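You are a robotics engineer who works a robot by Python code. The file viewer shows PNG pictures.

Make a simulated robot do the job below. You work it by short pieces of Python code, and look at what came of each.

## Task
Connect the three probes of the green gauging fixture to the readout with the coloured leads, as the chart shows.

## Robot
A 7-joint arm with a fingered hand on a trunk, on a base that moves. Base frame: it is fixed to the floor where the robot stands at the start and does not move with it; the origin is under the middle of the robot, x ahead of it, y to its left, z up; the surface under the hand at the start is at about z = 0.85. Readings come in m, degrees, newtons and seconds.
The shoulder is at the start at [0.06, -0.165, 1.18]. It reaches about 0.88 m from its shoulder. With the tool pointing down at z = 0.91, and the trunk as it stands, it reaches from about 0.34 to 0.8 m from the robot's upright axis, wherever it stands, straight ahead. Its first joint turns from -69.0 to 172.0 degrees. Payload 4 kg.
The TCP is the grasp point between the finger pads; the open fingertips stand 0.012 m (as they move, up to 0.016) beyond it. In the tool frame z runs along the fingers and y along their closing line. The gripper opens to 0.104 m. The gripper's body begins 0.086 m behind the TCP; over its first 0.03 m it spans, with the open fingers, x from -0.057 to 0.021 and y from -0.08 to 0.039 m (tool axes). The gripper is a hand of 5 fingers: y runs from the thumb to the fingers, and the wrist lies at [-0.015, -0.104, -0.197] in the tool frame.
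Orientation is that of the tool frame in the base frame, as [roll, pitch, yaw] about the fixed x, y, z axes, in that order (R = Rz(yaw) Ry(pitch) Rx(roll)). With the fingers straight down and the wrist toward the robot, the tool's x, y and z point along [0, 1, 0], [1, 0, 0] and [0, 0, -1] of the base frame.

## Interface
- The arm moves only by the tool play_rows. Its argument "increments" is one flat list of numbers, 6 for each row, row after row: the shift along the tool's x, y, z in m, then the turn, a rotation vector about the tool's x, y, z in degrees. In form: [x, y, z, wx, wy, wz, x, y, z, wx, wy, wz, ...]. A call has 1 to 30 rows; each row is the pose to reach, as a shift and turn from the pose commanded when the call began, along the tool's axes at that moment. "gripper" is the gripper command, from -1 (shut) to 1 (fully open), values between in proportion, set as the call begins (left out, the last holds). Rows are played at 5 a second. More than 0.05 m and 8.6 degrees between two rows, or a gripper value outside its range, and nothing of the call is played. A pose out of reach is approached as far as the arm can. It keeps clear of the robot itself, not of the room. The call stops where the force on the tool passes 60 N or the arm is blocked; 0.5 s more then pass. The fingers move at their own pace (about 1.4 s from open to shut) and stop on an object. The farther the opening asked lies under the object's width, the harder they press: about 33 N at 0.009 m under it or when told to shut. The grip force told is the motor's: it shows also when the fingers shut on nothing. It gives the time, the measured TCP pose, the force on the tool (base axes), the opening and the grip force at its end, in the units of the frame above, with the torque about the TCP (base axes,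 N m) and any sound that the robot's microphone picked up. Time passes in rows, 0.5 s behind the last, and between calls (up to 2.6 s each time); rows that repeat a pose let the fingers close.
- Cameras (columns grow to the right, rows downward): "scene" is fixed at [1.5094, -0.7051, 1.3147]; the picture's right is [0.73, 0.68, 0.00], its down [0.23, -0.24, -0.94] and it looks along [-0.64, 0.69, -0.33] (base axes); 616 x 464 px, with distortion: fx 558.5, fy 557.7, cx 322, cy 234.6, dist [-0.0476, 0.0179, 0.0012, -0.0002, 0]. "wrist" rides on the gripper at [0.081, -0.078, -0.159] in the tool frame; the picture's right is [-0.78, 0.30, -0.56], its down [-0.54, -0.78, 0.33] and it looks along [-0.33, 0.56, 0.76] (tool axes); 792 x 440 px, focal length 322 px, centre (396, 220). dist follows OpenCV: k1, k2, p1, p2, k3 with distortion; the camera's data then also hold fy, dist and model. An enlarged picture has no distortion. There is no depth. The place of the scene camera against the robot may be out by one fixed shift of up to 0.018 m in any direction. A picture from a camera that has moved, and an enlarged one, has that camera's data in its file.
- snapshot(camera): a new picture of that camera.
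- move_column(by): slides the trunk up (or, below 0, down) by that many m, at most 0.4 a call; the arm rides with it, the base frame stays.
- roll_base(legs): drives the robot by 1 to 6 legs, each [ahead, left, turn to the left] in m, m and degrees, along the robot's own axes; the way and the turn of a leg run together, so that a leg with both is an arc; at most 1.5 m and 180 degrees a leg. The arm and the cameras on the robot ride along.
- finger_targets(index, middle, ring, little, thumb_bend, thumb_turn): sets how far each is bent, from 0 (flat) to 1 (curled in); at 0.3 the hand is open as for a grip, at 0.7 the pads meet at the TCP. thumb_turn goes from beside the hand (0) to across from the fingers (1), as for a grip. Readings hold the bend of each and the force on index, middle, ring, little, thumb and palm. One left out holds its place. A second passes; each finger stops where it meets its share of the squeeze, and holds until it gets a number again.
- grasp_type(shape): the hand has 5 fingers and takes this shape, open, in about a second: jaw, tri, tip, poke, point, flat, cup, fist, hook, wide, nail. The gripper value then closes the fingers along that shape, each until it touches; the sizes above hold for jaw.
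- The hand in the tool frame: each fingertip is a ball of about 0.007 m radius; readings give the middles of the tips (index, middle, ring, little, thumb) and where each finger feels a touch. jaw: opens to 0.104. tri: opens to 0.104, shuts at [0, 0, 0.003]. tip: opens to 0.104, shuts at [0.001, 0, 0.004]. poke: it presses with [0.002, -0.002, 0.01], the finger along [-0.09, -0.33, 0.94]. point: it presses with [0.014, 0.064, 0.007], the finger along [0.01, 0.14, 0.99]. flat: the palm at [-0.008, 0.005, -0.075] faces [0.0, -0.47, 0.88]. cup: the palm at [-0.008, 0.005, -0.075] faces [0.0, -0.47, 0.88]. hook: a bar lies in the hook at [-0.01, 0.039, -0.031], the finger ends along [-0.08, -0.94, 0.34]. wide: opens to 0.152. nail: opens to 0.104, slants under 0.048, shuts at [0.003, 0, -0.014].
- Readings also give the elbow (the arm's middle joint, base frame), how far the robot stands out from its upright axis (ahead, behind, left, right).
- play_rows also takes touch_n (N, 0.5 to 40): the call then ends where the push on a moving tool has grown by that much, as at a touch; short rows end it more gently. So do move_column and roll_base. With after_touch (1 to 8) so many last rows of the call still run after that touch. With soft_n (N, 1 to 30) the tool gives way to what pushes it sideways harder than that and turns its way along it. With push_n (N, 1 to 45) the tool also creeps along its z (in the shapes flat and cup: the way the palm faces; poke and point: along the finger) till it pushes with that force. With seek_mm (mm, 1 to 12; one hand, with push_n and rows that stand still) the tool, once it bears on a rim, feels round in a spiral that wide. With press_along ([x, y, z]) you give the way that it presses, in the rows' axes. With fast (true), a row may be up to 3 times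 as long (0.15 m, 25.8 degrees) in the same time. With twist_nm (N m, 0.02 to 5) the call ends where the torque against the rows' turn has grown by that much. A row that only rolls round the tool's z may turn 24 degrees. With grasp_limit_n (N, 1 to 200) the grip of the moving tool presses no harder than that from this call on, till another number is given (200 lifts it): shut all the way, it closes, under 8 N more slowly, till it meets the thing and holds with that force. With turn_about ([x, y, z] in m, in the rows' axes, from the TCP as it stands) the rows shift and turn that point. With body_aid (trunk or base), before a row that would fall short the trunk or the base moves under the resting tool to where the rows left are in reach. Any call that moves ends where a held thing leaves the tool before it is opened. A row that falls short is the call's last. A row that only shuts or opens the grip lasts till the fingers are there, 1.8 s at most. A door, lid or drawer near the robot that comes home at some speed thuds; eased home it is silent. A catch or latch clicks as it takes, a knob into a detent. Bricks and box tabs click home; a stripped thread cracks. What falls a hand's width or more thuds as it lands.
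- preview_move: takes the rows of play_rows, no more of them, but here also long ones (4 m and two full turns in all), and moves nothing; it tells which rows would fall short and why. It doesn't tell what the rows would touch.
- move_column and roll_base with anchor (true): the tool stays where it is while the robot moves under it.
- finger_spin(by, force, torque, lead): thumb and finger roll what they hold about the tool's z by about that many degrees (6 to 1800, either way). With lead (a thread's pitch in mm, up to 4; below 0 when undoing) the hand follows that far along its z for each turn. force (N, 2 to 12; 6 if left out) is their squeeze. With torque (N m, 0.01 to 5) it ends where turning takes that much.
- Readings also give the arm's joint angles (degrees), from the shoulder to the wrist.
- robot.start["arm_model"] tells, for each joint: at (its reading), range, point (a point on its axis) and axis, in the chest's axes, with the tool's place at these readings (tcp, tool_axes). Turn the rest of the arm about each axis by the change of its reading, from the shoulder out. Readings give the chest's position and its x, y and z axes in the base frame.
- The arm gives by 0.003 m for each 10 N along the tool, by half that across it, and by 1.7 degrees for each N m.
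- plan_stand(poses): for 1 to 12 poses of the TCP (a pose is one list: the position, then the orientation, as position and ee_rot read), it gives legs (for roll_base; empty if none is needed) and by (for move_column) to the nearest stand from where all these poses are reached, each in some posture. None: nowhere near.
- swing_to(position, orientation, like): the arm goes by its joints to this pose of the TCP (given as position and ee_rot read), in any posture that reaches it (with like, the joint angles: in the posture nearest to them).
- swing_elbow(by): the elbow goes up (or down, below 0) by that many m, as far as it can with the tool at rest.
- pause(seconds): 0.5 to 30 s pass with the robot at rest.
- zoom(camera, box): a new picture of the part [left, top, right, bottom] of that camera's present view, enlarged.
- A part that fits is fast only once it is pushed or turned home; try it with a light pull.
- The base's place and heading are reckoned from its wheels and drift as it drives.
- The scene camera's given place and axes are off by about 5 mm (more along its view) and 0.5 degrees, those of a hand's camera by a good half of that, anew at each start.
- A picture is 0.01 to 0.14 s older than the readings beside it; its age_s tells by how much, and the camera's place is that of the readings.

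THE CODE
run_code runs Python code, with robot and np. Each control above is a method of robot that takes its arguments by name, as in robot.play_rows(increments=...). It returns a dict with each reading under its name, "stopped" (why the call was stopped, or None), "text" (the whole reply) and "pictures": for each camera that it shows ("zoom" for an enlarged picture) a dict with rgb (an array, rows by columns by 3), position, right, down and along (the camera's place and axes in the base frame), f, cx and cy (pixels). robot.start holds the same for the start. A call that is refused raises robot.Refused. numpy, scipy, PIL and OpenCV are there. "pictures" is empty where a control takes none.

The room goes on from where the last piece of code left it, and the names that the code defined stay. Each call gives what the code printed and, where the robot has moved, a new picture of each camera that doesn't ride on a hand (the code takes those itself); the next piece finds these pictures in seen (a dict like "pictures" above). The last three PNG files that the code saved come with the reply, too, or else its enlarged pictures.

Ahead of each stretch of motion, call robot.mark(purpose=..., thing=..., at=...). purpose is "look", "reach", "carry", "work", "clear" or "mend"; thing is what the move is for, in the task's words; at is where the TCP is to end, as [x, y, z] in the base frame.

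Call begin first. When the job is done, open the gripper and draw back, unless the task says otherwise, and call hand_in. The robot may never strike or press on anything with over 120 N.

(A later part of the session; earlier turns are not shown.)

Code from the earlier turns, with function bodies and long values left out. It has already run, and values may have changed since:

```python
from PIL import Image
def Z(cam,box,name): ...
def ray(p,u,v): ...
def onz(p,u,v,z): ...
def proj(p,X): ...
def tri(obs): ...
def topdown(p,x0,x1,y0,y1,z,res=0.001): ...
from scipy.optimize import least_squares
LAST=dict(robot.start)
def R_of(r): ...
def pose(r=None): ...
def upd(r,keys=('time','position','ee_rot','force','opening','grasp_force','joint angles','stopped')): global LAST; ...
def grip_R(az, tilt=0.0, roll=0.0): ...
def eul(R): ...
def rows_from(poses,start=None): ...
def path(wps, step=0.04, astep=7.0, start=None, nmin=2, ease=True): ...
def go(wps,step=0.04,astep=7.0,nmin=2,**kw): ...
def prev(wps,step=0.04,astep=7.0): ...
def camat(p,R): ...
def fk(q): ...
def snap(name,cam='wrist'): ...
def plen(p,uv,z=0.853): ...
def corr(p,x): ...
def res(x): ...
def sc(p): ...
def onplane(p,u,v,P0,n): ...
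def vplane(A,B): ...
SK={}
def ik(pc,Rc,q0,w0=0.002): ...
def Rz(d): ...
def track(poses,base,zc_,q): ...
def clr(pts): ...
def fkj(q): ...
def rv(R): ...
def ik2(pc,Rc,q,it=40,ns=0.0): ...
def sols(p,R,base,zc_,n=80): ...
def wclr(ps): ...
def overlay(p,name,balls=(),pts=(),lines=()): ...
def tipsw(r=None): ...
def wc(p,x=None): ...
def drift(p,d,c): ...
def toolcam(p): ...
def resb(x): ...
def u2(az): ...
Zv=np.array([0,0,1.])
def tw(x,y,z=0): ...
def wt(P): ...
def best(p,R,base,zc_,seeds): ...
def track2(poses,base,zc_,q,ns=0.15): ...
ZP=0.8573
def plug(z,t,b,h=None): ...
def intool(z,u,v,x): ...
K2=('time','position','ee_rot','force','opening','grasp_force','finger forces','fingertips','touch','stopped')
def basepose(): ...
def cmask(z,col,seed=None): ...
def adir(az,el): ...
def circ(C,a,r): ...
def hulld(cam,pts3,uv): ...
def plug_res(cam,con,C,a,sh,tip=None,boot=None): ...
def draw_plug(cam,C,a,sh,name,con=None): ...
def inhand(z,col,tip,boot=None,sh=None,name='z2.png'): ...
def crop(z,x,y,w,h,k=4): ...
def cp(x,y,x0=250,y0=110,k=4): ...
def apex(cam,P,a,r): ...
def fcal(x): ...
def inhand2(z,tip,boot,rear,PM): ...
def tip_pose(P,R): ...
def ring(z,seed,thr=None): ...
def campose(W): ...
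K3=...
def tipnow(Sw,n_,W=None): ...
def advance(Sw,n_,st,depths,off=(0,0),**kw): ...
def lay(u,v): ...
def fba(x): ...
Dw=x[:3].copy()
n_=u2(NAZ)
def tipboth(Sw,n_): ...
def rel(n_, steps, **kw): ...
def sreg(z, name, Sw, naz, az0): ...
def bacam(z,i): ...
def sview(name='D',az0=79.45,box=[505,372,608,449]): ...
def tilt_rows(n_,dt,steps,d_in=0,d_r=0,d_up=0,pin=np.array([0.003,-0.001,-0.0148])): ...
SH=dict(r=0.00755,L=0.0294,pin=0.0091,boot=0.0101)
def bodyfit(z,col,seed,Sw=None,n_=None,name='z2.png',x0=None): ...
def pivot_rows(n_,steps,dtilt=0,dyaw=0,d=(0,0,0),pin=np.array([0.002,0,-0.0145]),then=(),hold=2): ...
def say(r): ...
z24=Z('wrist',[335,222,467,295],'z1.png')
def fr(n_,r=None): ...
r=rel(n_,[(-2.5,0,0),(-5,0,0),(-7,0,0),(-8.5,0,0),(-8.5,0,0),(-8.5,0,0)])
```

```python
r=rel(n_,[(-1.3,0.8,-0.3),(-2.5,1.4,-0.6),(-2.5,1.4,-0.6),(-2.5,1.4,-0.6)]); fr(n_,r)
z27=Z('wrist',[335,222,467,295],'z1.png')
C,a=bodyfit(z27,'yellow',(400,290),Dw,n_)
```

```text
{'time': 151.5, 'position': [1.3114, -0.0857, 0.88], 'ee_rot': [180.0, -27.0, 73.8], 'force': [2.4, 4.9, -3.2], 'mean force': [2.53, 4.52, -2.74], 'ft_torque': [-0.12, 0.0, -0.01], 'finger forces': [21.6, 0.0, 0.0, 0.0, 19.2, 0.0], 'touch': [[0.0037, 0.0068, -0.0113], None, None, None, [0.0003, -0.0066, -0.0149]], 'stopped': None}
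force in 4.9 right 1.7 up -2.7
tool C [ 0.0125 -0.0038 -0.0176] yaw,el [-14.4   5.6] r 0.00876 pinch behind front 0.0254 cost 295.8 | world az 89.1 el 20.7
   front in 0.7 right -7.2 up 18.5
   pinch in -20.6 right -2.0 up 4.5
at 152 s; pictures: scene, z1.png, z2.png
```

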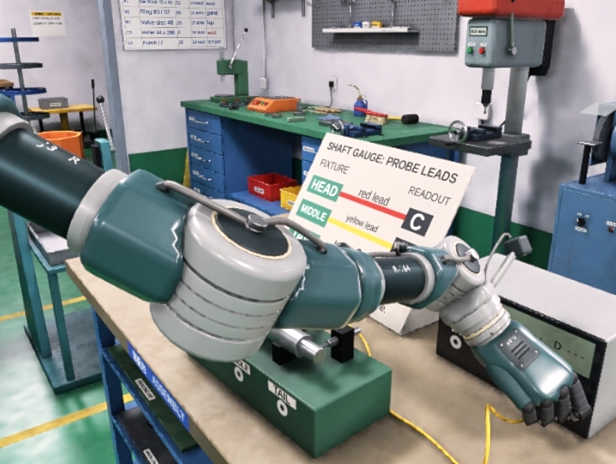

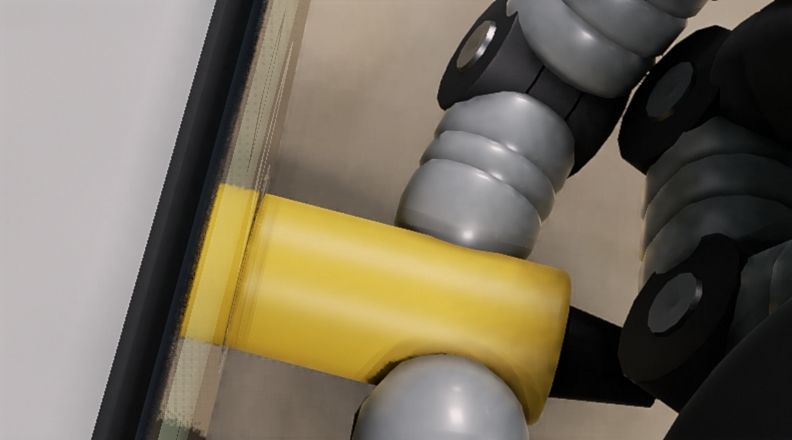

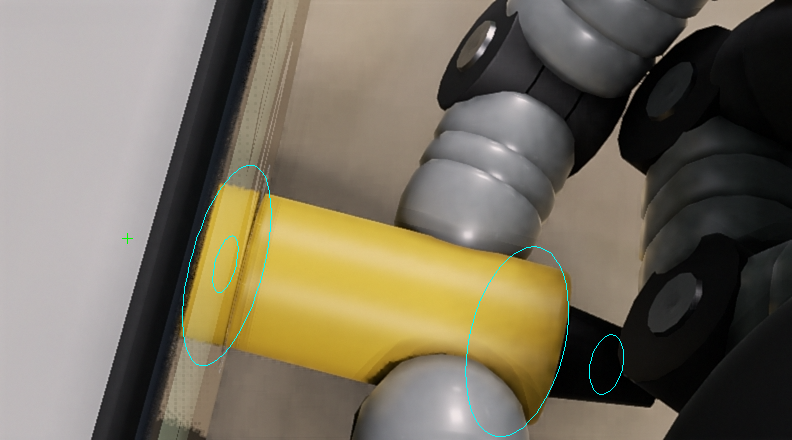

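```python
HOLE_D=Dw+np.array([0,0,0.004])-0.0005*np.cross(n_,Zv)
p,R=pose(); hd=LAST['robot x, y, heading'][2]
wp=[(p-0.012*n_+0.04*Zv,R),(tw(0.86,0.29,1.04),grip_R(hd+12,20)),(tw(0.62,0.29,1.04),grip_R(hd+50,10)),(tw(0.455,0.285,0.96),grip_R(hd+75,8))]
pr=prev(wp,0.035)
if 'every row' in pr['text']:
    robot.mark(purpose='clear',thing='yellow lead plug in socket D',at=[float(v) for v in wp[0][0]])
    r=upd(robot.play_rows(increments=rows_from([(p+0.0015*n_,R),(p+0.0015*n_,R),(p+0.0015*n_+0.003*Zv,R),(p+0.012*Zv,R),(p-0.006*n_+0.028*Zv,R)]),gripper=-0.45),K2); say(r)
    robot.mark(purpose='reach',thing='second yellow plug',at=[float(v) for v in wp[-1][0]])
    r=go([(p-0.02*n_+0.06*Zv,R)]+wp[1:],0.038); print(r['elbow'])
    W28=snap('w1.png'); zs=Z('scene',[480,330,616,462],'z1.png')
```

```text
20 every row is in reach
fingertips at the last pose, as now bent (base frame): [[0.828, -0.061, 0.971], [0.839, -0.08, 1.015], [0.854, -0.09, 1.018], [0.865, -0.096, 1.023], [0.821, -0.082, 0.972]]
{'time': 153.0, 'position': [1.3104, -0.0944, 0.9081], 'ee_rot': [179.8, -27.0, 73.7], 'force': [-0.1, -0.1, -0.1], 'opening': 0.0294, 'grasp_force': 0.1, 'finger forces': [0.0, 0.0, 0.1, 0.0, 0.0, 0.0], 'fingertips': [[0.0021, 0.0209, -0.0142], [-0.0089, -0.0041, -0.0479], [-0.0248, -0.0056, -0.0582], [-0.0377, -0.0076, -0.0645], [0.0029, -0.0231, -0.0148]], 'touch': None, 'stopped': None}
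{'time': 157.7, 'position': [0.8272, -0.0681, 0.9595], 'ee_rot': [179.9, -8.0, 153.9], 'force': [0.3, 0.5, -0.4], 'opening': 0.0289, 'grasp_force': 0.1, 'joint angles': [63.9, 19.3, -79.7, 89.4, 29.0, -80.0, 88.7], 'stopped': None}
[1.0731, -0.3733, 1.1581]
at 158 s; pictures: scene, w1.png, z1.png
```

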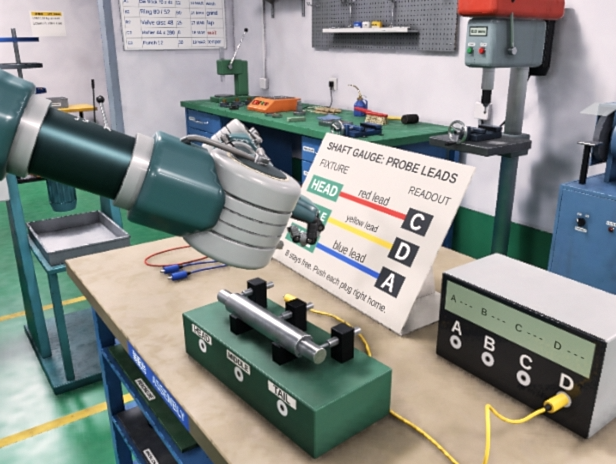

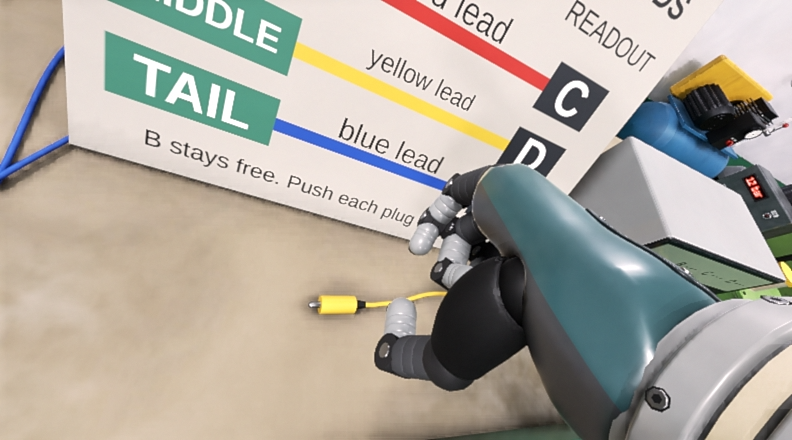

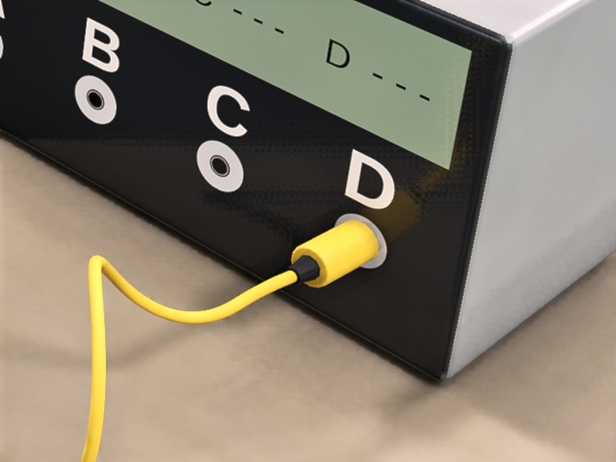

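```python
z28=Z('wrist',[280,270,412,343],'z1.png')
def tablefit(z,col,seed,tip,h=None,name='z2.png'):
    h=h or ZP; cam=wc(z); con=cmask(z,col,seed); c0=onz(cam,*seed,h); t0=onz(cam,*tip,h); az0=np.degrees(np.arctan2(*(t0-c0)[[1,0]]))
    def f(x): return plug_res(cam,con,np.array([x[0],x[1],h]),adir(x[2],0),SH,np.array(tip,float))
    s=least_squares(f,[c0[0],c0[1],az0],x_scale=[1e-3,1e-3,1]); C=np.array([s.x[0],s.x[1],h])
    def g(x): return plug_res(cam,con,x[:3],adir(x[3],0),SH,np.array(tip,float))
    s2=least_squares(g,[*C,s.x[2]],x_scale=[1e-3]*3+[1])
    draw_plug(cam,C,adir(s.x[2],0),SH,name); print('plug',C,'az %.1f cost %.1f'%(s.x[2],s.cost),'table frame',wt(C),'| by size',s2.x,round(s2.cost,1)); return C,s.x[2]
print(onz(wc(W28),70,144,0.852),wt(onz(wc(W28),70,144,0.852)))
```

```text
[0.6213 0.0625 0.852 ] [0.231  0.3859 0.852 ]
at 158 s; pictures: z1.png
```

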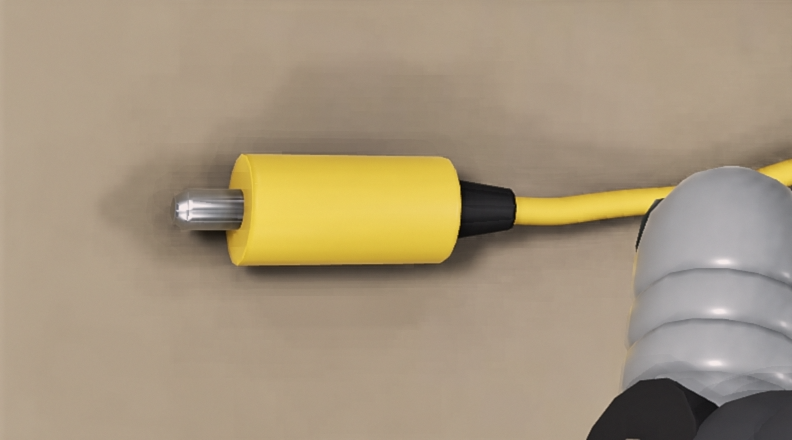

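```python
Cy,azy=tablefit(z28,'yellow',(345,208),(172,210))
MIDT=np.array([0.0032,-0.0011,-0.0146])
def pick_pose(C,az,h,back=0.007,tilt=6,side=0.0):
    R=grip_R(az,tilt); P=C-back*u2(az)+side*R[:,1]; P=np.array([P[0],P[1],h]); return (P-R@MIDT,R)
st=campose(W28)
wp=[pick_pose(Cy,azy,0.90),pick_pose(Cy,azy,0.866)]
pr=prev(wp,0.02)
if 'every row' in pr['text']:
    robot.mark(purpose='reach',thing='second yellow plug',at=[float(v) for v in pick_pose(Cy,azy,0.858)[0]])
    r=upd(robot.play_rows(increments=rows_from(path(wp,0.018,start=st),st),gripper=-0.47),K2); print(r['elbow'])
    z29=Z('wrist',[335,222,467,295],'z1.png')
```

```text
plug [ 0.8193 -0.0607  0.8573] az 178.5 cost 16.7 table frame [0.4463 0.2963 0.8573] | by size [  0.8188  -0.0611   0.8591 178.5441] 11.7
8 every row is in reach
fingertips at the last pose, as now bent (base frame): [[0.827, -0.04, 0.865], [0.84, -0.066, 0.897], [0.857, -0.07, 0.903], [0.869, -0.071, 0.909], [0.826, -0.084, 0.866]]
{'time': 159.8, 'position': [0.8288, -0.0621, 0.8506], 'ee_rot': [180.0, -6.1, 178.6], 'force': [0.9, 0.2, -0.3], 'opening': 0.0287, 'grasp_force': 0.0, 'finger forces': [0.1, 0.1, 0.1, 0.0, 0.0, 0.0], 'fingertips': [[0.0021, 0.0209, -0.0142], [-0.0089, -0.0041, -0.0479], [-0.0248, -0.0075, -0.0553], [-0.0359, -0.0082, -0.0624], [0.002, -0.0227, -0.0143]], 'touch': None, 'stopped': None}
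[1.0768, -0.3893, 1.1291]
at 160 s; pictures: scene, z2.png, z1.png
```

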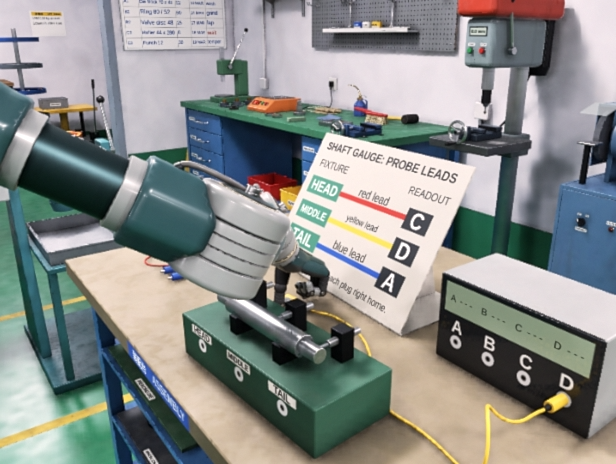

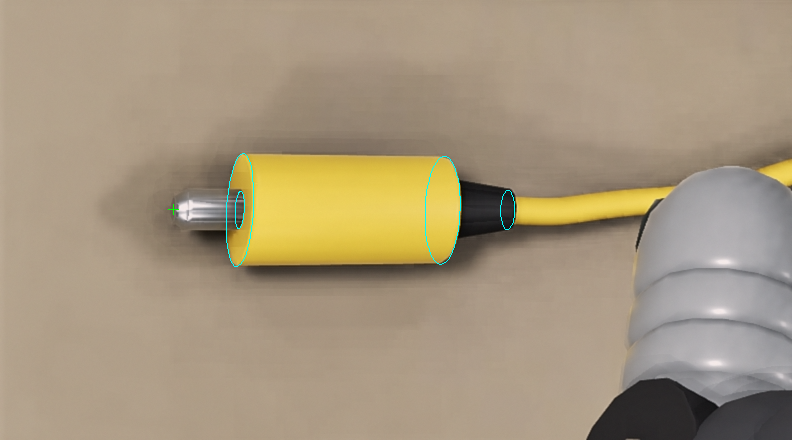

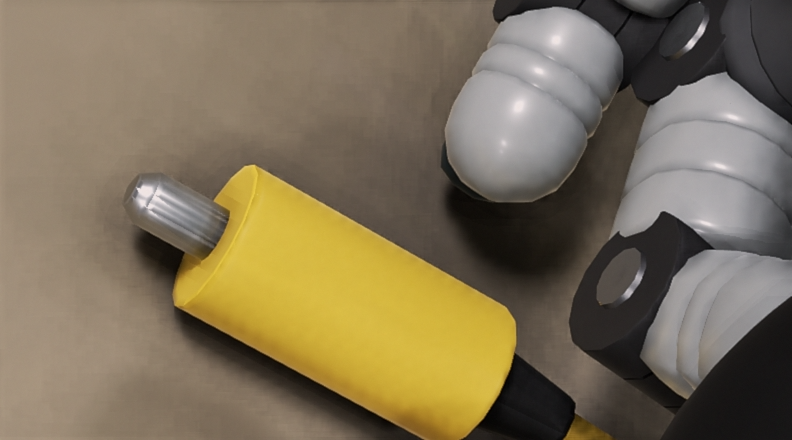

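```python
Cy,azy=tablefit(z29,'yellow',(340,300),(131,190))
print(tri([(wc(z28),172,210),(wc(z29),131,190)]))
def touch_close(Cy,azy,W,back=0.007,tilt=6):
    st=campose(W); R=st[1]; g=pick_pose(Cy,azy,0.86,back,tilt)[0]; d=(g-st[0])*[1,1,0]; print('shift',d)
    h0=st[0][2]; hs=np.arange(h0-0.002,0.836,-0.002)
    ps=[(st[0]*[1,1,0]+d*min(1,(i+1)/2)+h*Zv,R) for i,h in enumerate(hs)]
    r=upd(robot.play_rows(increments=rows_from(ps,st),touch_n=3),K2)
    W=robot.snapshot(camera='wrist')['pictures']['wrist']; print('cam-derived TCP',campose(W)[0])
    return r
r=touch_close(Cy,azy,z29)
t=r.get('touch')
if t and t[0] and t[4] and t[0][2]>-0.0095 and t[4][2]>-0.0105 and t[4][1]>-0.03:
    z30=Z('wrist',[335,222,467,295],'z1.png')
    r=upd(robot.play_rows(increments=[0]*6*3,gripper=-1,grasp_limit_n=5,push_n=3),K2)
    r=upd(robot.play_rows(increments=[0]*6*2,grasp_limit_n=18),K2)
z31=Z('wrist',[335,222,467,295],'z3.png')
```

```text
plug [ 0.8186 -0.0611  0.8573] az 178.7 cost 21.4 table frame [0.4457 0.2958 0.8573] | by size [  0.8185  -0.0613   0.8575 178.6613] 20.7
(array([ 0.7955, -0.0599,  0.8557]), [np.float64(0.0002174202612094582), np.float64(0.0002174202612096631)])
shift [ 0.0001  0.0015 -0.    ]
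{'time': 161.6, 'position': [0.8285, -0.0586, 0.8425], 'ee_rot': [179.9, -6.1, 178.6], 'force': [0.2, -0.3, 0.3], 'opening': 0.0278, 'grasp_force': 0.0, 'finger forces': [0.5, 0.0, 0.0, 0.0, 0.7, 0.0], 'fingertips': [[0.0014, 0.0209, -0.0141], [-0.0089, -0.0041, -0.0479], [-0.0248, -0.0075, -0.0553], [-0.0359, -0.0082, -0.0624], [0.002, -0.0227, -0.0143]], 'touch': [[0.0036, 0.0195, -0.0059], None, None, None, [-0.0016, -0.0244, -0.0081]], 'stopped': "stopped in row 6: the force on the tool changed by as much as was asked; the commanded pose now lies on the row's line, as far along as the tool got"}
cam-derived TCP [ 0.8296 -0.0593  0.8427]
{'time': 163.3, 'position': [0.8286, -0.0587, 0.8425], 'ee_rot': [179.8, -6.0, 178.5], 'force': [-0.4, 0.0, 2.5], 'opening': 0.01, 'grasp_force': 4.8, 'finger forces': [7.2, 0.0, 0.1, 0.1, 5.6, 0.1], 'fingertips': [[0.0043, 0.011, -0.0142], [-0.0088, -0.004, -0.0533], [-0.0253, -0.0072, -0.0603], [-0.0365, -0.0086, -0.0664], [0.0026, -0.0134, -0.0147]], 'touch': [[0.0042, 0.0086, -0.0115], None, None, None, [0.0032, -0.0077, -0.0153]], 'stopped': None}
{'time': 164.1, 'position': [0.8283, -0.0585, 0.8423], 'ee_rot': [179.8, -6.0, 178.5], 'force': [-0.1, 0.9, 2.2], 'opening': 0.0087, 'grasp_force': 17.7, 'finger forces': [18.2, 0.1, 0.0, 0.0, 16.4, 0.0], 'fingertips': [[0.0021, 0.01, -0.0142], [-0.0099, -0.0021, -0.0586], [-0.0253, -0.0063, -0.0646], [-0.0366, -0.0061, -0.0701], [0.0023, -0.0136, -0.0148]], 'touch': [[0.0029, 0.0069, -0.0132], None, None, None, [0.0017, -0.0083, -0.0151]], 'stopped': None}
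at 164 s; pictures: scene, z2.png, z1.png, z3.png
```

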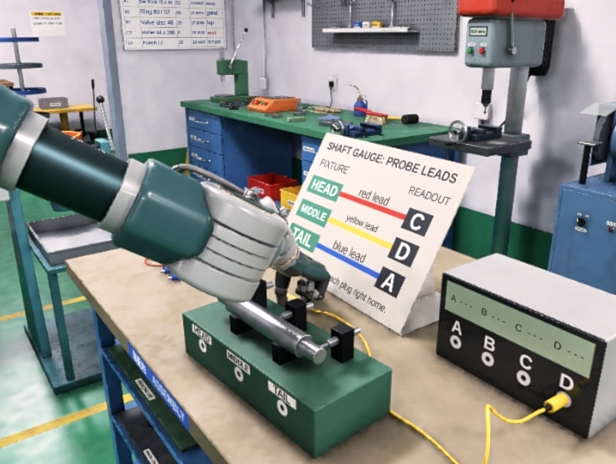

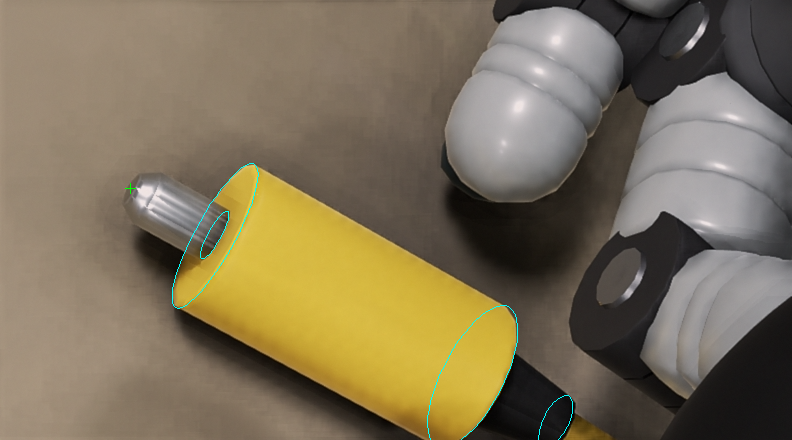

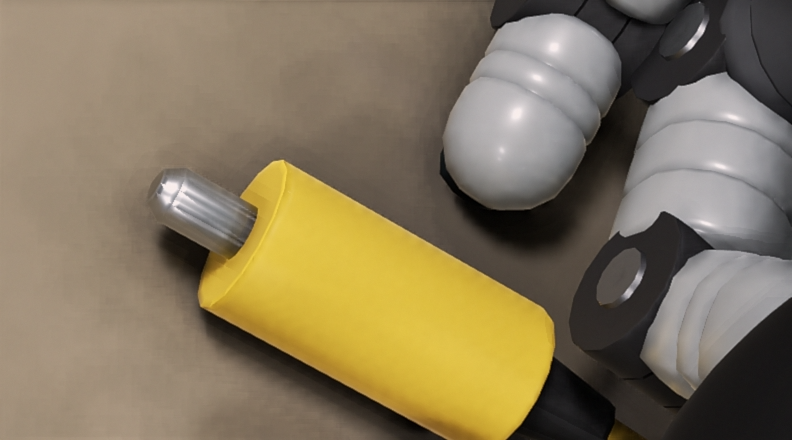

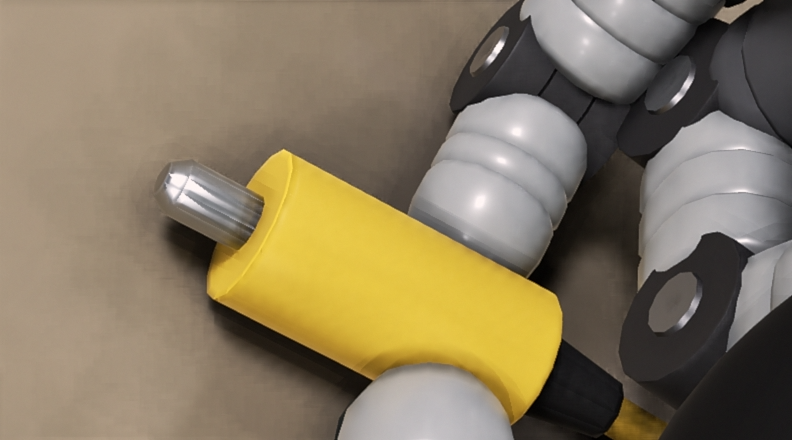

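```python
p,R=pose()
wp=[(p+0.02*Zv,R),(tw(0.49,0.30,1.02),grip_R(hd+88,20,-8)),(tw(0.62,0.31,1.22),grip_R(hd+72,42,-18)),(tw(0.84,0.25,1.25),grip_R(hd+50,42,-14)),(tw(0.90,0.08,1.13),grip_R(hd+28,28,-5)),(tw(0.87,-0.02,0.97),grip_R(hd+12,14))]
pr=prev(wp,0.04)
ps=path(wp,0.04); q=np.array(LAST['joint angles']); b=LAST['robot x, y, heading']
o=track2(ps,b,1.3,q)
for i in range(0,len(o),4): print(o[i][0].round(),round(o[i][1],4),wt(o[i][3][3]).round(2))
print(o[-1][0].round(),wt(o[-1][3][3]).round(2))
```

```text
29 every row is in reach
fingertips at the last pose, as now bent (base frame): [[1.195, -0.442, 0.985], [1.184, -0.465, 1.025], [1.18, -0.482, 1.028], [1.18, -0.495, 1.03], [1.172, -0.444, 0.986]]
[ 58.  20. -84.  74.  33. -50.  62.] 0.0 [0.74 0.   1.13]
[ 60.  32. -71.  97.  32. -59.  73.] 0.0 [ 0.81 -0.02  1.16]
[ 63.  45. -58. 109.  38. -59.  79.] 0.0 [ 0.88 -0.05  1.2 ]
[ 61.  60. -48. 111.  44. -53.  83.] 0.0 [ 0.93 -0.11  1.22]
[ 56.  81. -43. 112.  54. -49.  86.] 0.0 [ 0.97 -0.22  1.28]
[ 50. 103. -50. 128.  49. -54. 108.] 0.0 [ 0.97 -0.32  1.35]
[ 49. 109. -70. 139.  35. -64. 129.] 0.0 [ 0.96 -0.35  1.37]
[ 43.  96. -83. 140.  24. -81. 146.] 0.0 [ 0.98 -0.29  1.32]
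[ 43.  96. -83. 140.  24. -81. 146.] [ 0.98 -0.29  1.32]
at 164 s; pictures: scene
```

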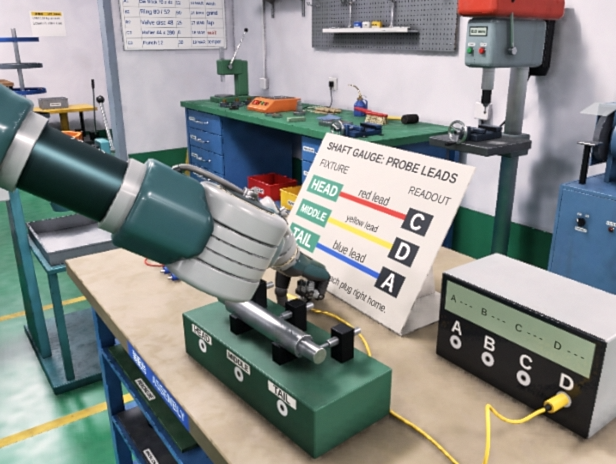

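```python
wp=[(p+0.02*Zv,R),(tw(0.49,0.30,1.02),grip_R(hd+88,20,-8)),(tw(0.62,0.31,1.22),grip_R(hd+72,42,-18)),(tw(0.84,0.26,1.24),grip_R(hd+50,42,-14)),(tw(0.92,0.11,1.11),grip_R(hd+28,28,-5)),(tw(0.88,-0.005,0.95),grip_R(hd+10,14))]
pr=prev(wp,0.04)
if 'every row' in pr['text']:
    robot.mark(purpose='carry',thing='second yellow plug to socket MIDDLE',at=[float(v) for v in tw(0.64,-0.005,0.95)])
    ps=[(p+0.005*Zv,R)]; ps+=path(wp,0.04,start=ps[0]); print(len(ps))
    r=upd(robot.play_rows(increments=rows_from(ps[:30])),K2); say(r)
    if len(ps)>30 and not r['stopped']: r=upd(robot.play_rows(increments=rows_from(ps[30:],ps[29])),K2)
    print(r['joint angles']); W32=snap('w1.png')
```

```text
29 every row is in reach
fingertips at the last pose, as now bent (base frame): [[1.208, -0.43, 0.965], [1.195, -0.452, 1.005], [1.191, -0.469, 1.008], [1.191, -0.482, 1.01], [1.185, -0.43, 0.966]]
30
{'time': 170.6, 'position': [1.1977, -0.4283, 0.9507], 'ee_rot': [179.9, -13.8, 89.1], 'force': [-0.5, 0.6, 0.6], 'opening': 0.0077, 'grasp_force': 18.3, 'finger forces': [15.8, 0.1, 0.0, 0.0, 15.8, 0.1], 'fingertips': [[0.0039, 0.0096, -0.014], [-0.0099, -0.0021, -0.0586], [-0.0246, -0.0051, -0.0648], [-0.0378, -0.0051, -0.0701], [0.0023, -0.0136, -0.0148]], 'touch': [[0.0032, 0.0055, -0.0146], None, None, None, [0.0022, -0.0086, -0.0146]], 'stopped': None}
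[42.1, 92.4, -82.9, 137.4, 23.5, -83.3, 148.5]
at 171 s; pictures: scene, w1.png
```

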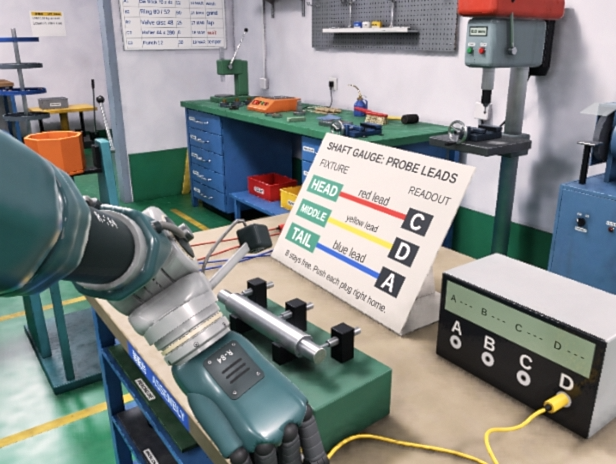

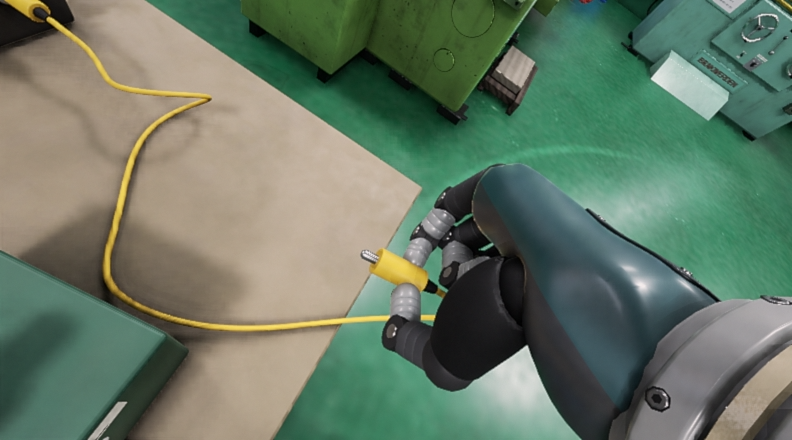

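```python
print(wt(onz(wc(W32),186,350,0.92)),wt(onz(wc(W32),421,187,0.85)),wt(onz(wc(W32),272,439,0.85)))
r=upd(robot.roll_base(legs=[[-0.02,0.23,0]]),K2); print(basepose(),wt(pose()[0]))
W33=snap('w1.png'); P33=pose(); z33=Z('wrist',[335,222,467,295],'z1.png')
```

```text
[0.7977 0.0726 0.92  ] [1.0453 0.0044 0.85  ] [0.7806 0.0048 0.85  ]
{'time': 172.8, 'position': [0.9707, -0.4057, 0.951], 'ee_rot': [179.9, -13.8, 89.2], 'force': [-0.5, 0.1, 0.2], 'opening': 0.0074, 'grasp_force': 17.9, 'finger forces': [16.5, 0.0, 0.0, 0.0, 16.4, 0.1], 'fingertips': [[0.0039, 0.0096, -0.014], [-0.0099, -0.0021, -0.0586], [-0.0246, -0.004, -0.0652], [-0.0378, -0.0051, -0.0701], [0.0025, -0.0139, -0.015]], 'touch': [[0.003, 0.0071, -0.014], None, None, None, [0.003, -0.0075, -0.015]], 'stopped': None}
[ 0.2497 -0.3368 87.9   ] [ 0.6514 -0.0197  0.951 ]
at 173 s; pictures: scene, w1.png, z1.png
```

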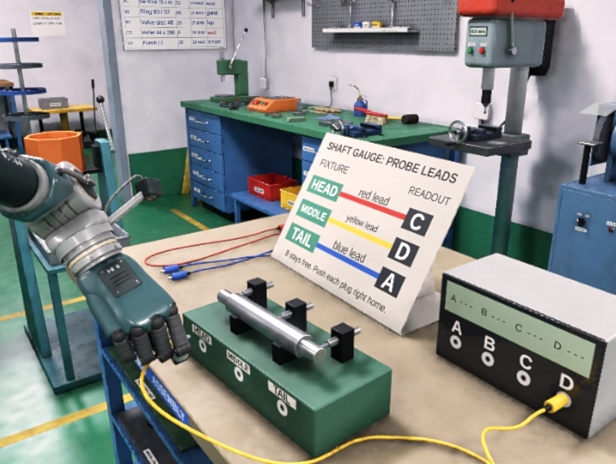

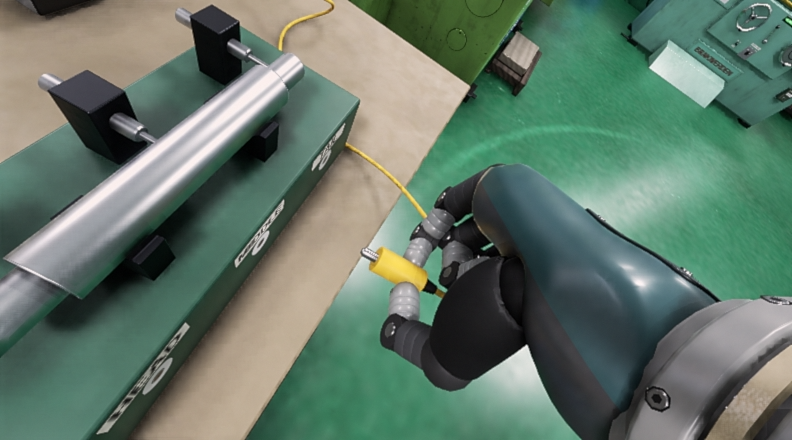

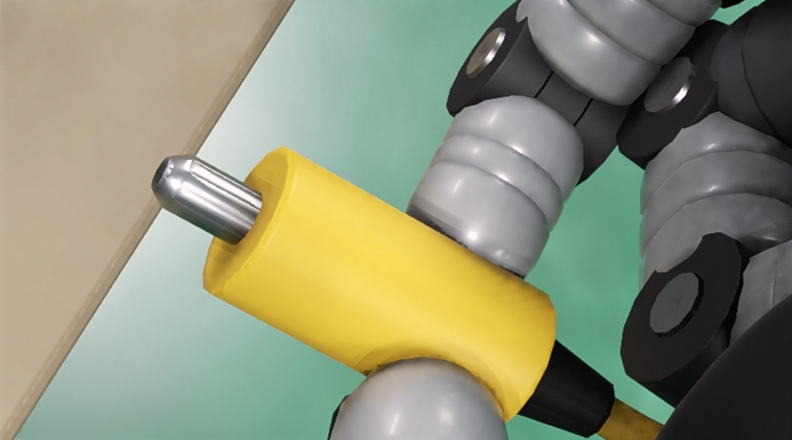

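```python
zM=Z('wrist',[200,205,332,278],'z1.png'); zH=Z('wrist',[95,340,227,413],'z2.png'); zT=Z('wrist',[265,125,397,198],'z3.png')
Image.fromarray(np.vstack([zM['rgb'],zH['rgb'],zT['rgb']])).save('z1.png')
print('on table:'); 
def plugfit(z,col,tip,boot=None,seed=(370,290),name='z2.png'):
    cam=wc(toolcam(z)); con=cmask(z,col,seed); t=LAST['touch']; M=(np.array(t[0])+np.array(t[4]))/2
    def f(x):
        C=x[:3];a=adir(x[3],x[4]); d=M-C; d-=a*(d@a); sh=dict(SH); sh['r']=x[5]
        r=plug_res(cam,con,C,a,sh,np.array(tip,float))+list(d/0.0004)+[(x[5]-SH['r'])/0.0001]
        if boot is not None: r+=list((proj(cam,apex(cam,C-a*(SH['L']/2+SH['boot']),a,0.0028))[0]-boot)/2)
        return r
    best=None
    for el in(-5,5,20):
        s=least_squares(f,list(M+[0.005,0,0])+[0,el,SH['r']],x_scale=[1e-3]*3+[1,1,1e-4])
        if best is None or s.cost<best.cost: best=s
    x=best.x; C=x[:3]; a=adir(x[3],x[4]); sh=dict(SH); sh['r']=x[5]; draw_plug(cam,C,a,sh,name); T=C+a*(SH['L']/2+SH['pin'])
    print('tip',T,'yaw,el',x[3:5].round(1),'r',x[5].round(5),'pinch behind front',((C+a*SH['L']/2-M)@a).round(4),'cost',round(best.cost,1)); return T,a
plugfit(z31,'yellow',(162,178),(616,415))
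TIP,AXS=plugfit(z33,'yellow',(159,172),(606,414))
zs=Z('scene',[85,300,245,420],'z3.png')
```

```text
on table:
tip [ 0.0336 -0.0013 -0.0116] yaw,el [-1.9  5.4] r 0.00746 pinch behind front 0.0216 cost 39.3
tip [ 0.0339 -0.0009 -0.0117] yaw,el [-1.3  4.5] r 0.00732 pinch behind front 0.0219 cost 47.0
at 173 s; pictures: z1.png, z2.png, z3.png
```

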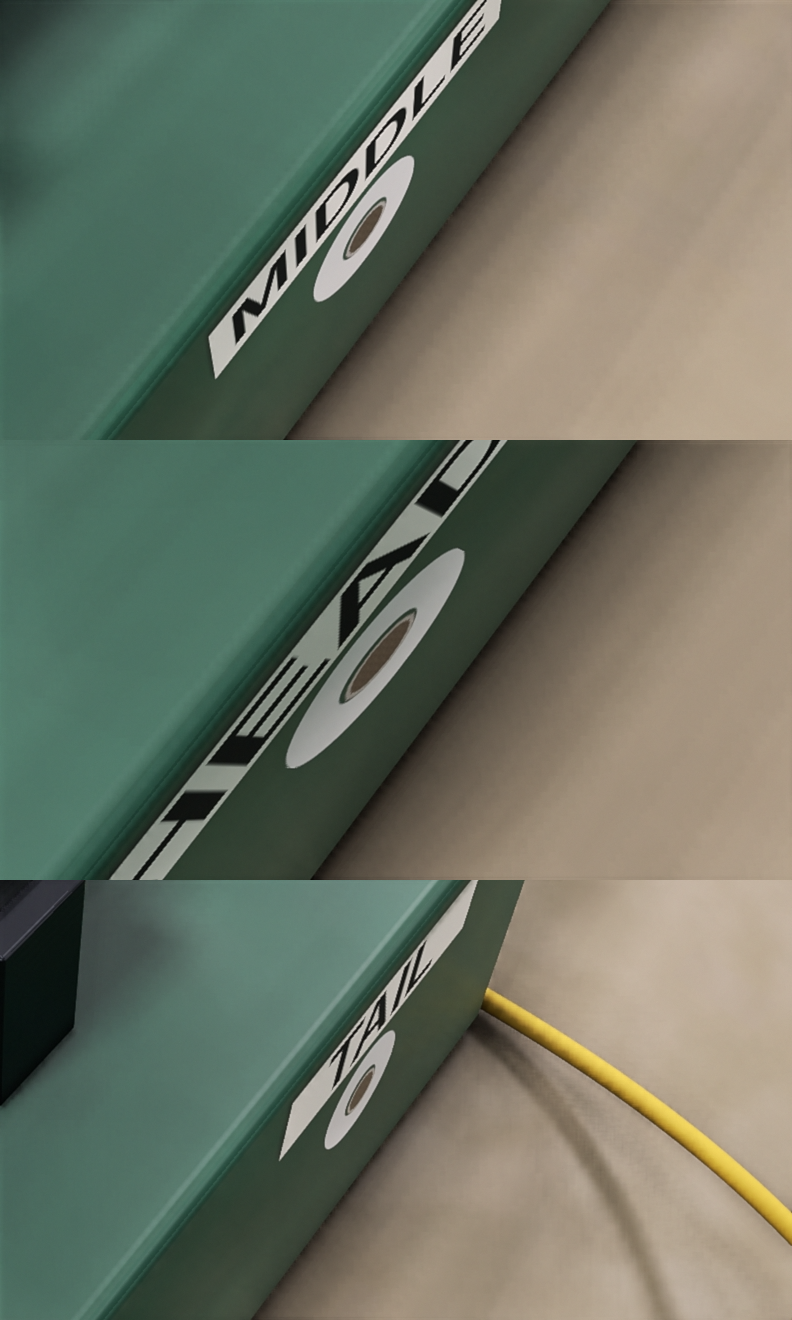

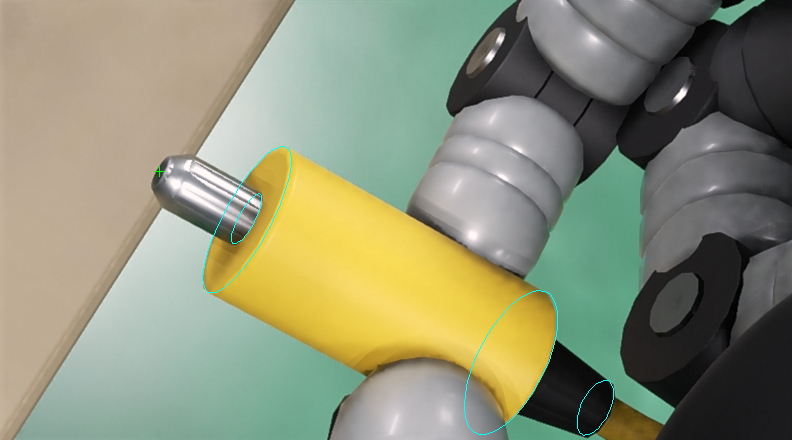

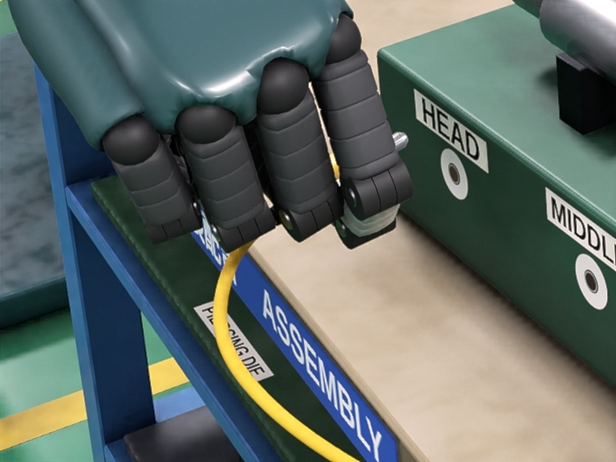

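```python
print(np.linalg.norm(SK['MIDDLE']-SK['HEAD']),np.linalg.norm(SK['MIDDLE']-SK['TAIL']))
def three(obs,sp):
    for h in (0.886,0.889,0.892):
        X=[onz(wc(z),u,v,h) for z,u,v in obs]; print(h,X[1],np.linalg.norm(X[1]-X[0]).round(4),np.linalg.norm(X[2]-X[1]).round(4),np.degrees(np.arctan2(*(X[2]-X[0])[[1,0]])).round(2))
    hs=np.linspace(0.87,0.91,401); L=[np.linalg.norm(onz(wc(obs[0][0]),*obs[0][1:],h)-onz(wc(obs[2][0]),*obs[2][1:],h)) for h in hs]
    h=hs[np.argmin(np.abs(np.array(L)-2*sp))]; X=[onz(wc(z),u,v,h) for z,u,v in obs]; return X,np.degrees(np.arctan2(*(X[2]-X[0])[[1,0]]))+90
X3,NAZ=three([(zH,378,216),(zM,365,228),(zT,361,209.5)],0.0957); Mw=X3[1]; n_=u2(NAZ); print(Mw,NAZ)
E1=onz(wc(zM),609,2,0.8515);E2=onz(wc(zH),314,437,0.8515); Pl=vplane(E2,E1); print('by lower edge',onplane(wc(zM),365,228,*Pl))
zs=Z('scene',[140,310,243,387],'z3.png')
cam=sreg(zs,'MIDDLE',Mw,NAZ,84.09); p,R=campose(z33); T=p+R@TIP; a=R@AXS
overlay(cam,'z3.png',pts=[Mw,T,X3[0]],lines=[circ(T-a*0.0091,a,0.0075),circ(T-a*0.002,a,0.0026),circ(T-a*0.0486,a,0.0028)])
Image.open('z3.png').resize((1232,924),Image.BICUBIC).save('z3.png')
```

```text
0.09549331557648692 0.09583216250112797
0.886 [ 0.9836 -0.3111  0.886 ] 0.0971 0.0971 -5.28
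0.889 [ 0.9825 -0.3117  0.889 ] 0.0958 0.0958 -5.28
0.892 [ 0.9813 -0.3123  0.892 ] 0.0946 0.0946 -5.28
[ 0.9824 -0.3117  0.8893] 84.71962214556125
by lower edge [ 0.9827 -0.3116  0.8884]
at 173 s; pictures: z3.png
```

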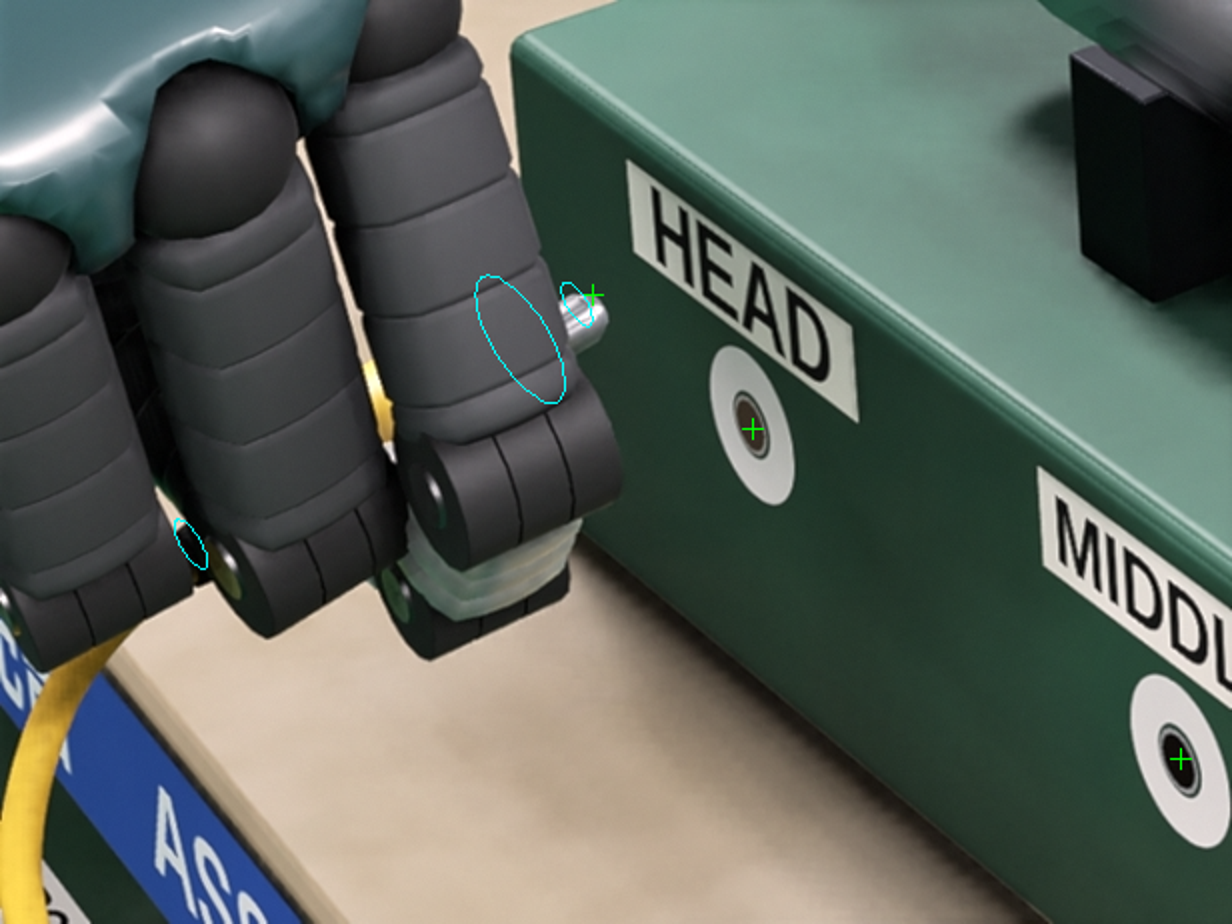

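```python
def tri_tip(zw,uvw,cam,uvs):
    X,e=tri([(wc(zw),*uvw),(cam,*uvs)]); p,R=campose(zw); return R.T@(X-p),e
Tt,e=tri_tip(z33,(159,172),cam,(301,155)); print(Tt,e,TIP)
o,d=ray(wc(toolcam(z33)),159,172); DEP=((Tt-TIP)@d); print('along ray',DEP)
TIP=TIP+d*DEP
Dw=Mw.copy(); Ri=grip_R(NAZ-1.3,8); st=campose(W33)
wp=[tip_pose(Dw-0.04*n_+0.025*Zv,grip_R(NAZ,11)),tip_pose(Dw-0.009*n_,Ri)]
pr=prev(wp,0.02)
if 'every row' in pr['text']:
    robot.mark(purpose='work',thing='yellow lead plug into socket MIDDLE',at=[float(v) for v in tip_pose(Dw+0.009*n_,Ri)[0]])
    ps=path(wp,0.016,start=st)
    r=upd(robot.play_rows(increments=rows_from(ps+ps[-1:],st)),K3); print(r['joint angles'])
    st=tipboth(Dw,n_); z34=Z('wrist',[335,222,467,295],'z2.png')
    cam=sview('MIDDLE',84.09,[165,335,268,412])
```

```text
[ 0.0336  0.     -0.0101] [np.float64(0.00022844788864036713), np.float64(0.0002284478886401652)] [ 0.0339 -0.0009 -0.0117]
along ray 0.001807946176756508
7 every row is in reach
fingertips at the last pose, as now bent (base frame): [[0.988, -0.351, 0.889], [0.973, -0.368, 0.931], [0.97, -0.385, 0.935], [0.967, -0.397, 0.939], [0.965, -0.349, 0.89]]
{'time': 175.0, 'position': [0.9772, -0.3544, 0.874], 'ee_rot': [-179.9, -7.9, 83.6], 'force': [0.1, -0.4, -0.7], 'mean force': None, 'ft_torque': [-0.02, 0.0, 0.02], 'opening': 0.0074, 'finger forces': [16.3, 0.0, 0.1, 0.0, 16.3, 0.0], 'fingertips': [[0.0039, 0.0096, -0.014], [-0.0099, -0.0021, -0.0586], [-0.0246, -0.004, -0.0652], [-0.0378, -0.0051, -0.0701], [0.0025, -0.0139, -0.015]], 'touch': [[0.0039, 0.0059, -0.0142], None, None, None, [0.0033, -0.0082, -0.0149]], 'sound': None, 'stopped': None}
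[41.9, 74.9, -81.7, 118.5, 28.6, -87.9, 146.2]
cam tip: in -11.4 right -1.9 up 0.2 | read tip: in -11.3 right -0.6 up -0.7 |
at 175 s; pictures: scene, z2.png, z1.png
```

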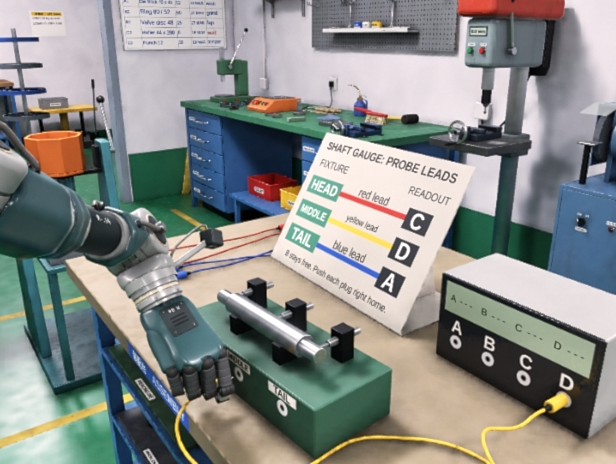

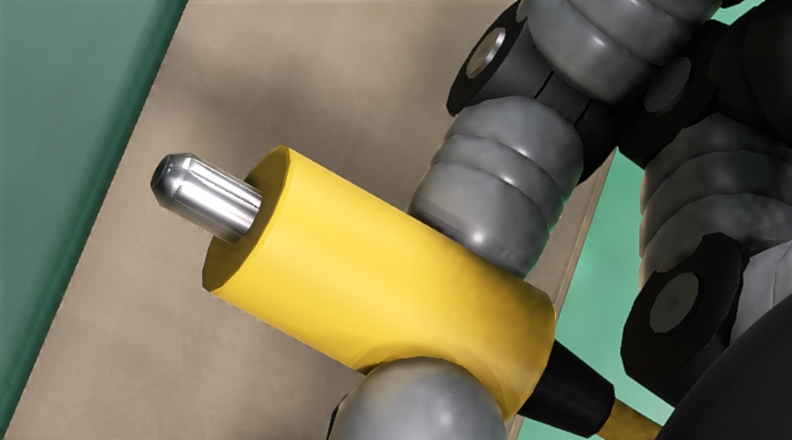

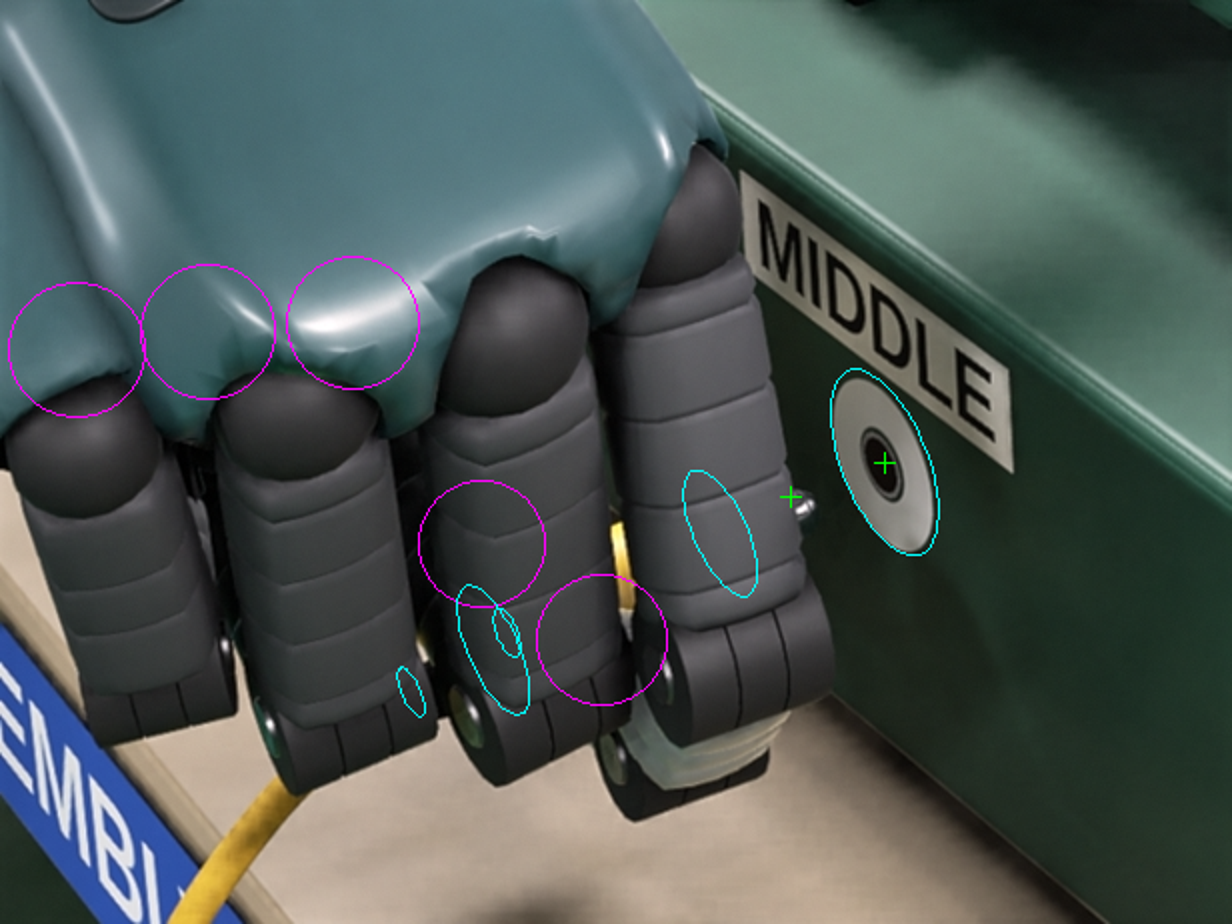

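```python
def tip_by_scene(zw,tipuv,edge,cam,uvs,Sw,n_,he=0.028):
    lat=np.cross(n_,Zv); w=wc(zw); p,R=campose(zw); T=p+R@TIP
    e_in=np.mean([(onz(w,*uv,Sw[2]+he)-Sw)@n_ for uv in edge]); tin=(T-Sw)@n_-e_in
    X=onplane(cam,*uvs,Sw+tin*n_,n_)-Sw; print('edge error %.1f; tip in %.1f right %.1f up %.1f'%(e_in*1e3,tin*1e3,X@lat*1e3,X[2]*1e3))
    for dd in(-1,1):
        X=onplane(cam,*uvs,Sw+(tin+dd*1e-3)*n_,n_)-Sw; print('   if in %+d: right %.1f up %.1f'%(dd,X@lat*1e3,X[2]*1e3))
tip_by_scene(z34,(158,172),[(186,2),(12,430)],cam,(405,252.5),Dw,n_)
```

```text
edge error -2.6; tip in -8.8 right -1.9 up -2.6
   if in -1: right -0.2 up -1.3
   if in +1: right -3.6 up -3.9
at 175 s; pictures: none, as the robot has not moved
```

```python
r=rel(n_,[(3,0.4,1.0),(6,0.5,1.4)]+[(6+k*1.2,0.5,1.4) for k in range(1,10)],touch_n=3.5); fr(n_,r)
st=tipboth(Dw,n_); z35=Z('wrist',[335,222,467,295],'z2.png'); cam=sview('MIDDLE',84.09,[165,335,268,412])
```

```text
{'time': 177.4, 'position': [0.9799, -0.3424, 0.8766], 'ee_rot': [-179.9, -7.9, 83.6], 'force': [0.3, -1.1, -1.1], 'mean force': None, 'ft_torque': [0.01, 0.0, 0.02], 'finger forces': [17.1, 0.0, 0.0, 0.1, 17.3, 0.1], 'touch': [[0.0026, 0.0057, -0.0139], None, None, None, [0.0015, -0.0081, -0.0147]], 'stopped': "stopped in row 9: the force on the tool changed by as much as was asked; the commanded pose now lies on the row's line, as far along as the tool got"}
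force in -1.1 right 0.4 up -1.1
cam tip: in 1.6 right -0.7 up 2.6 | read tip: in 0.9 right 0.9 up 1.9 |
at 177 s; pictures: scene, z2.png, z1.png
```

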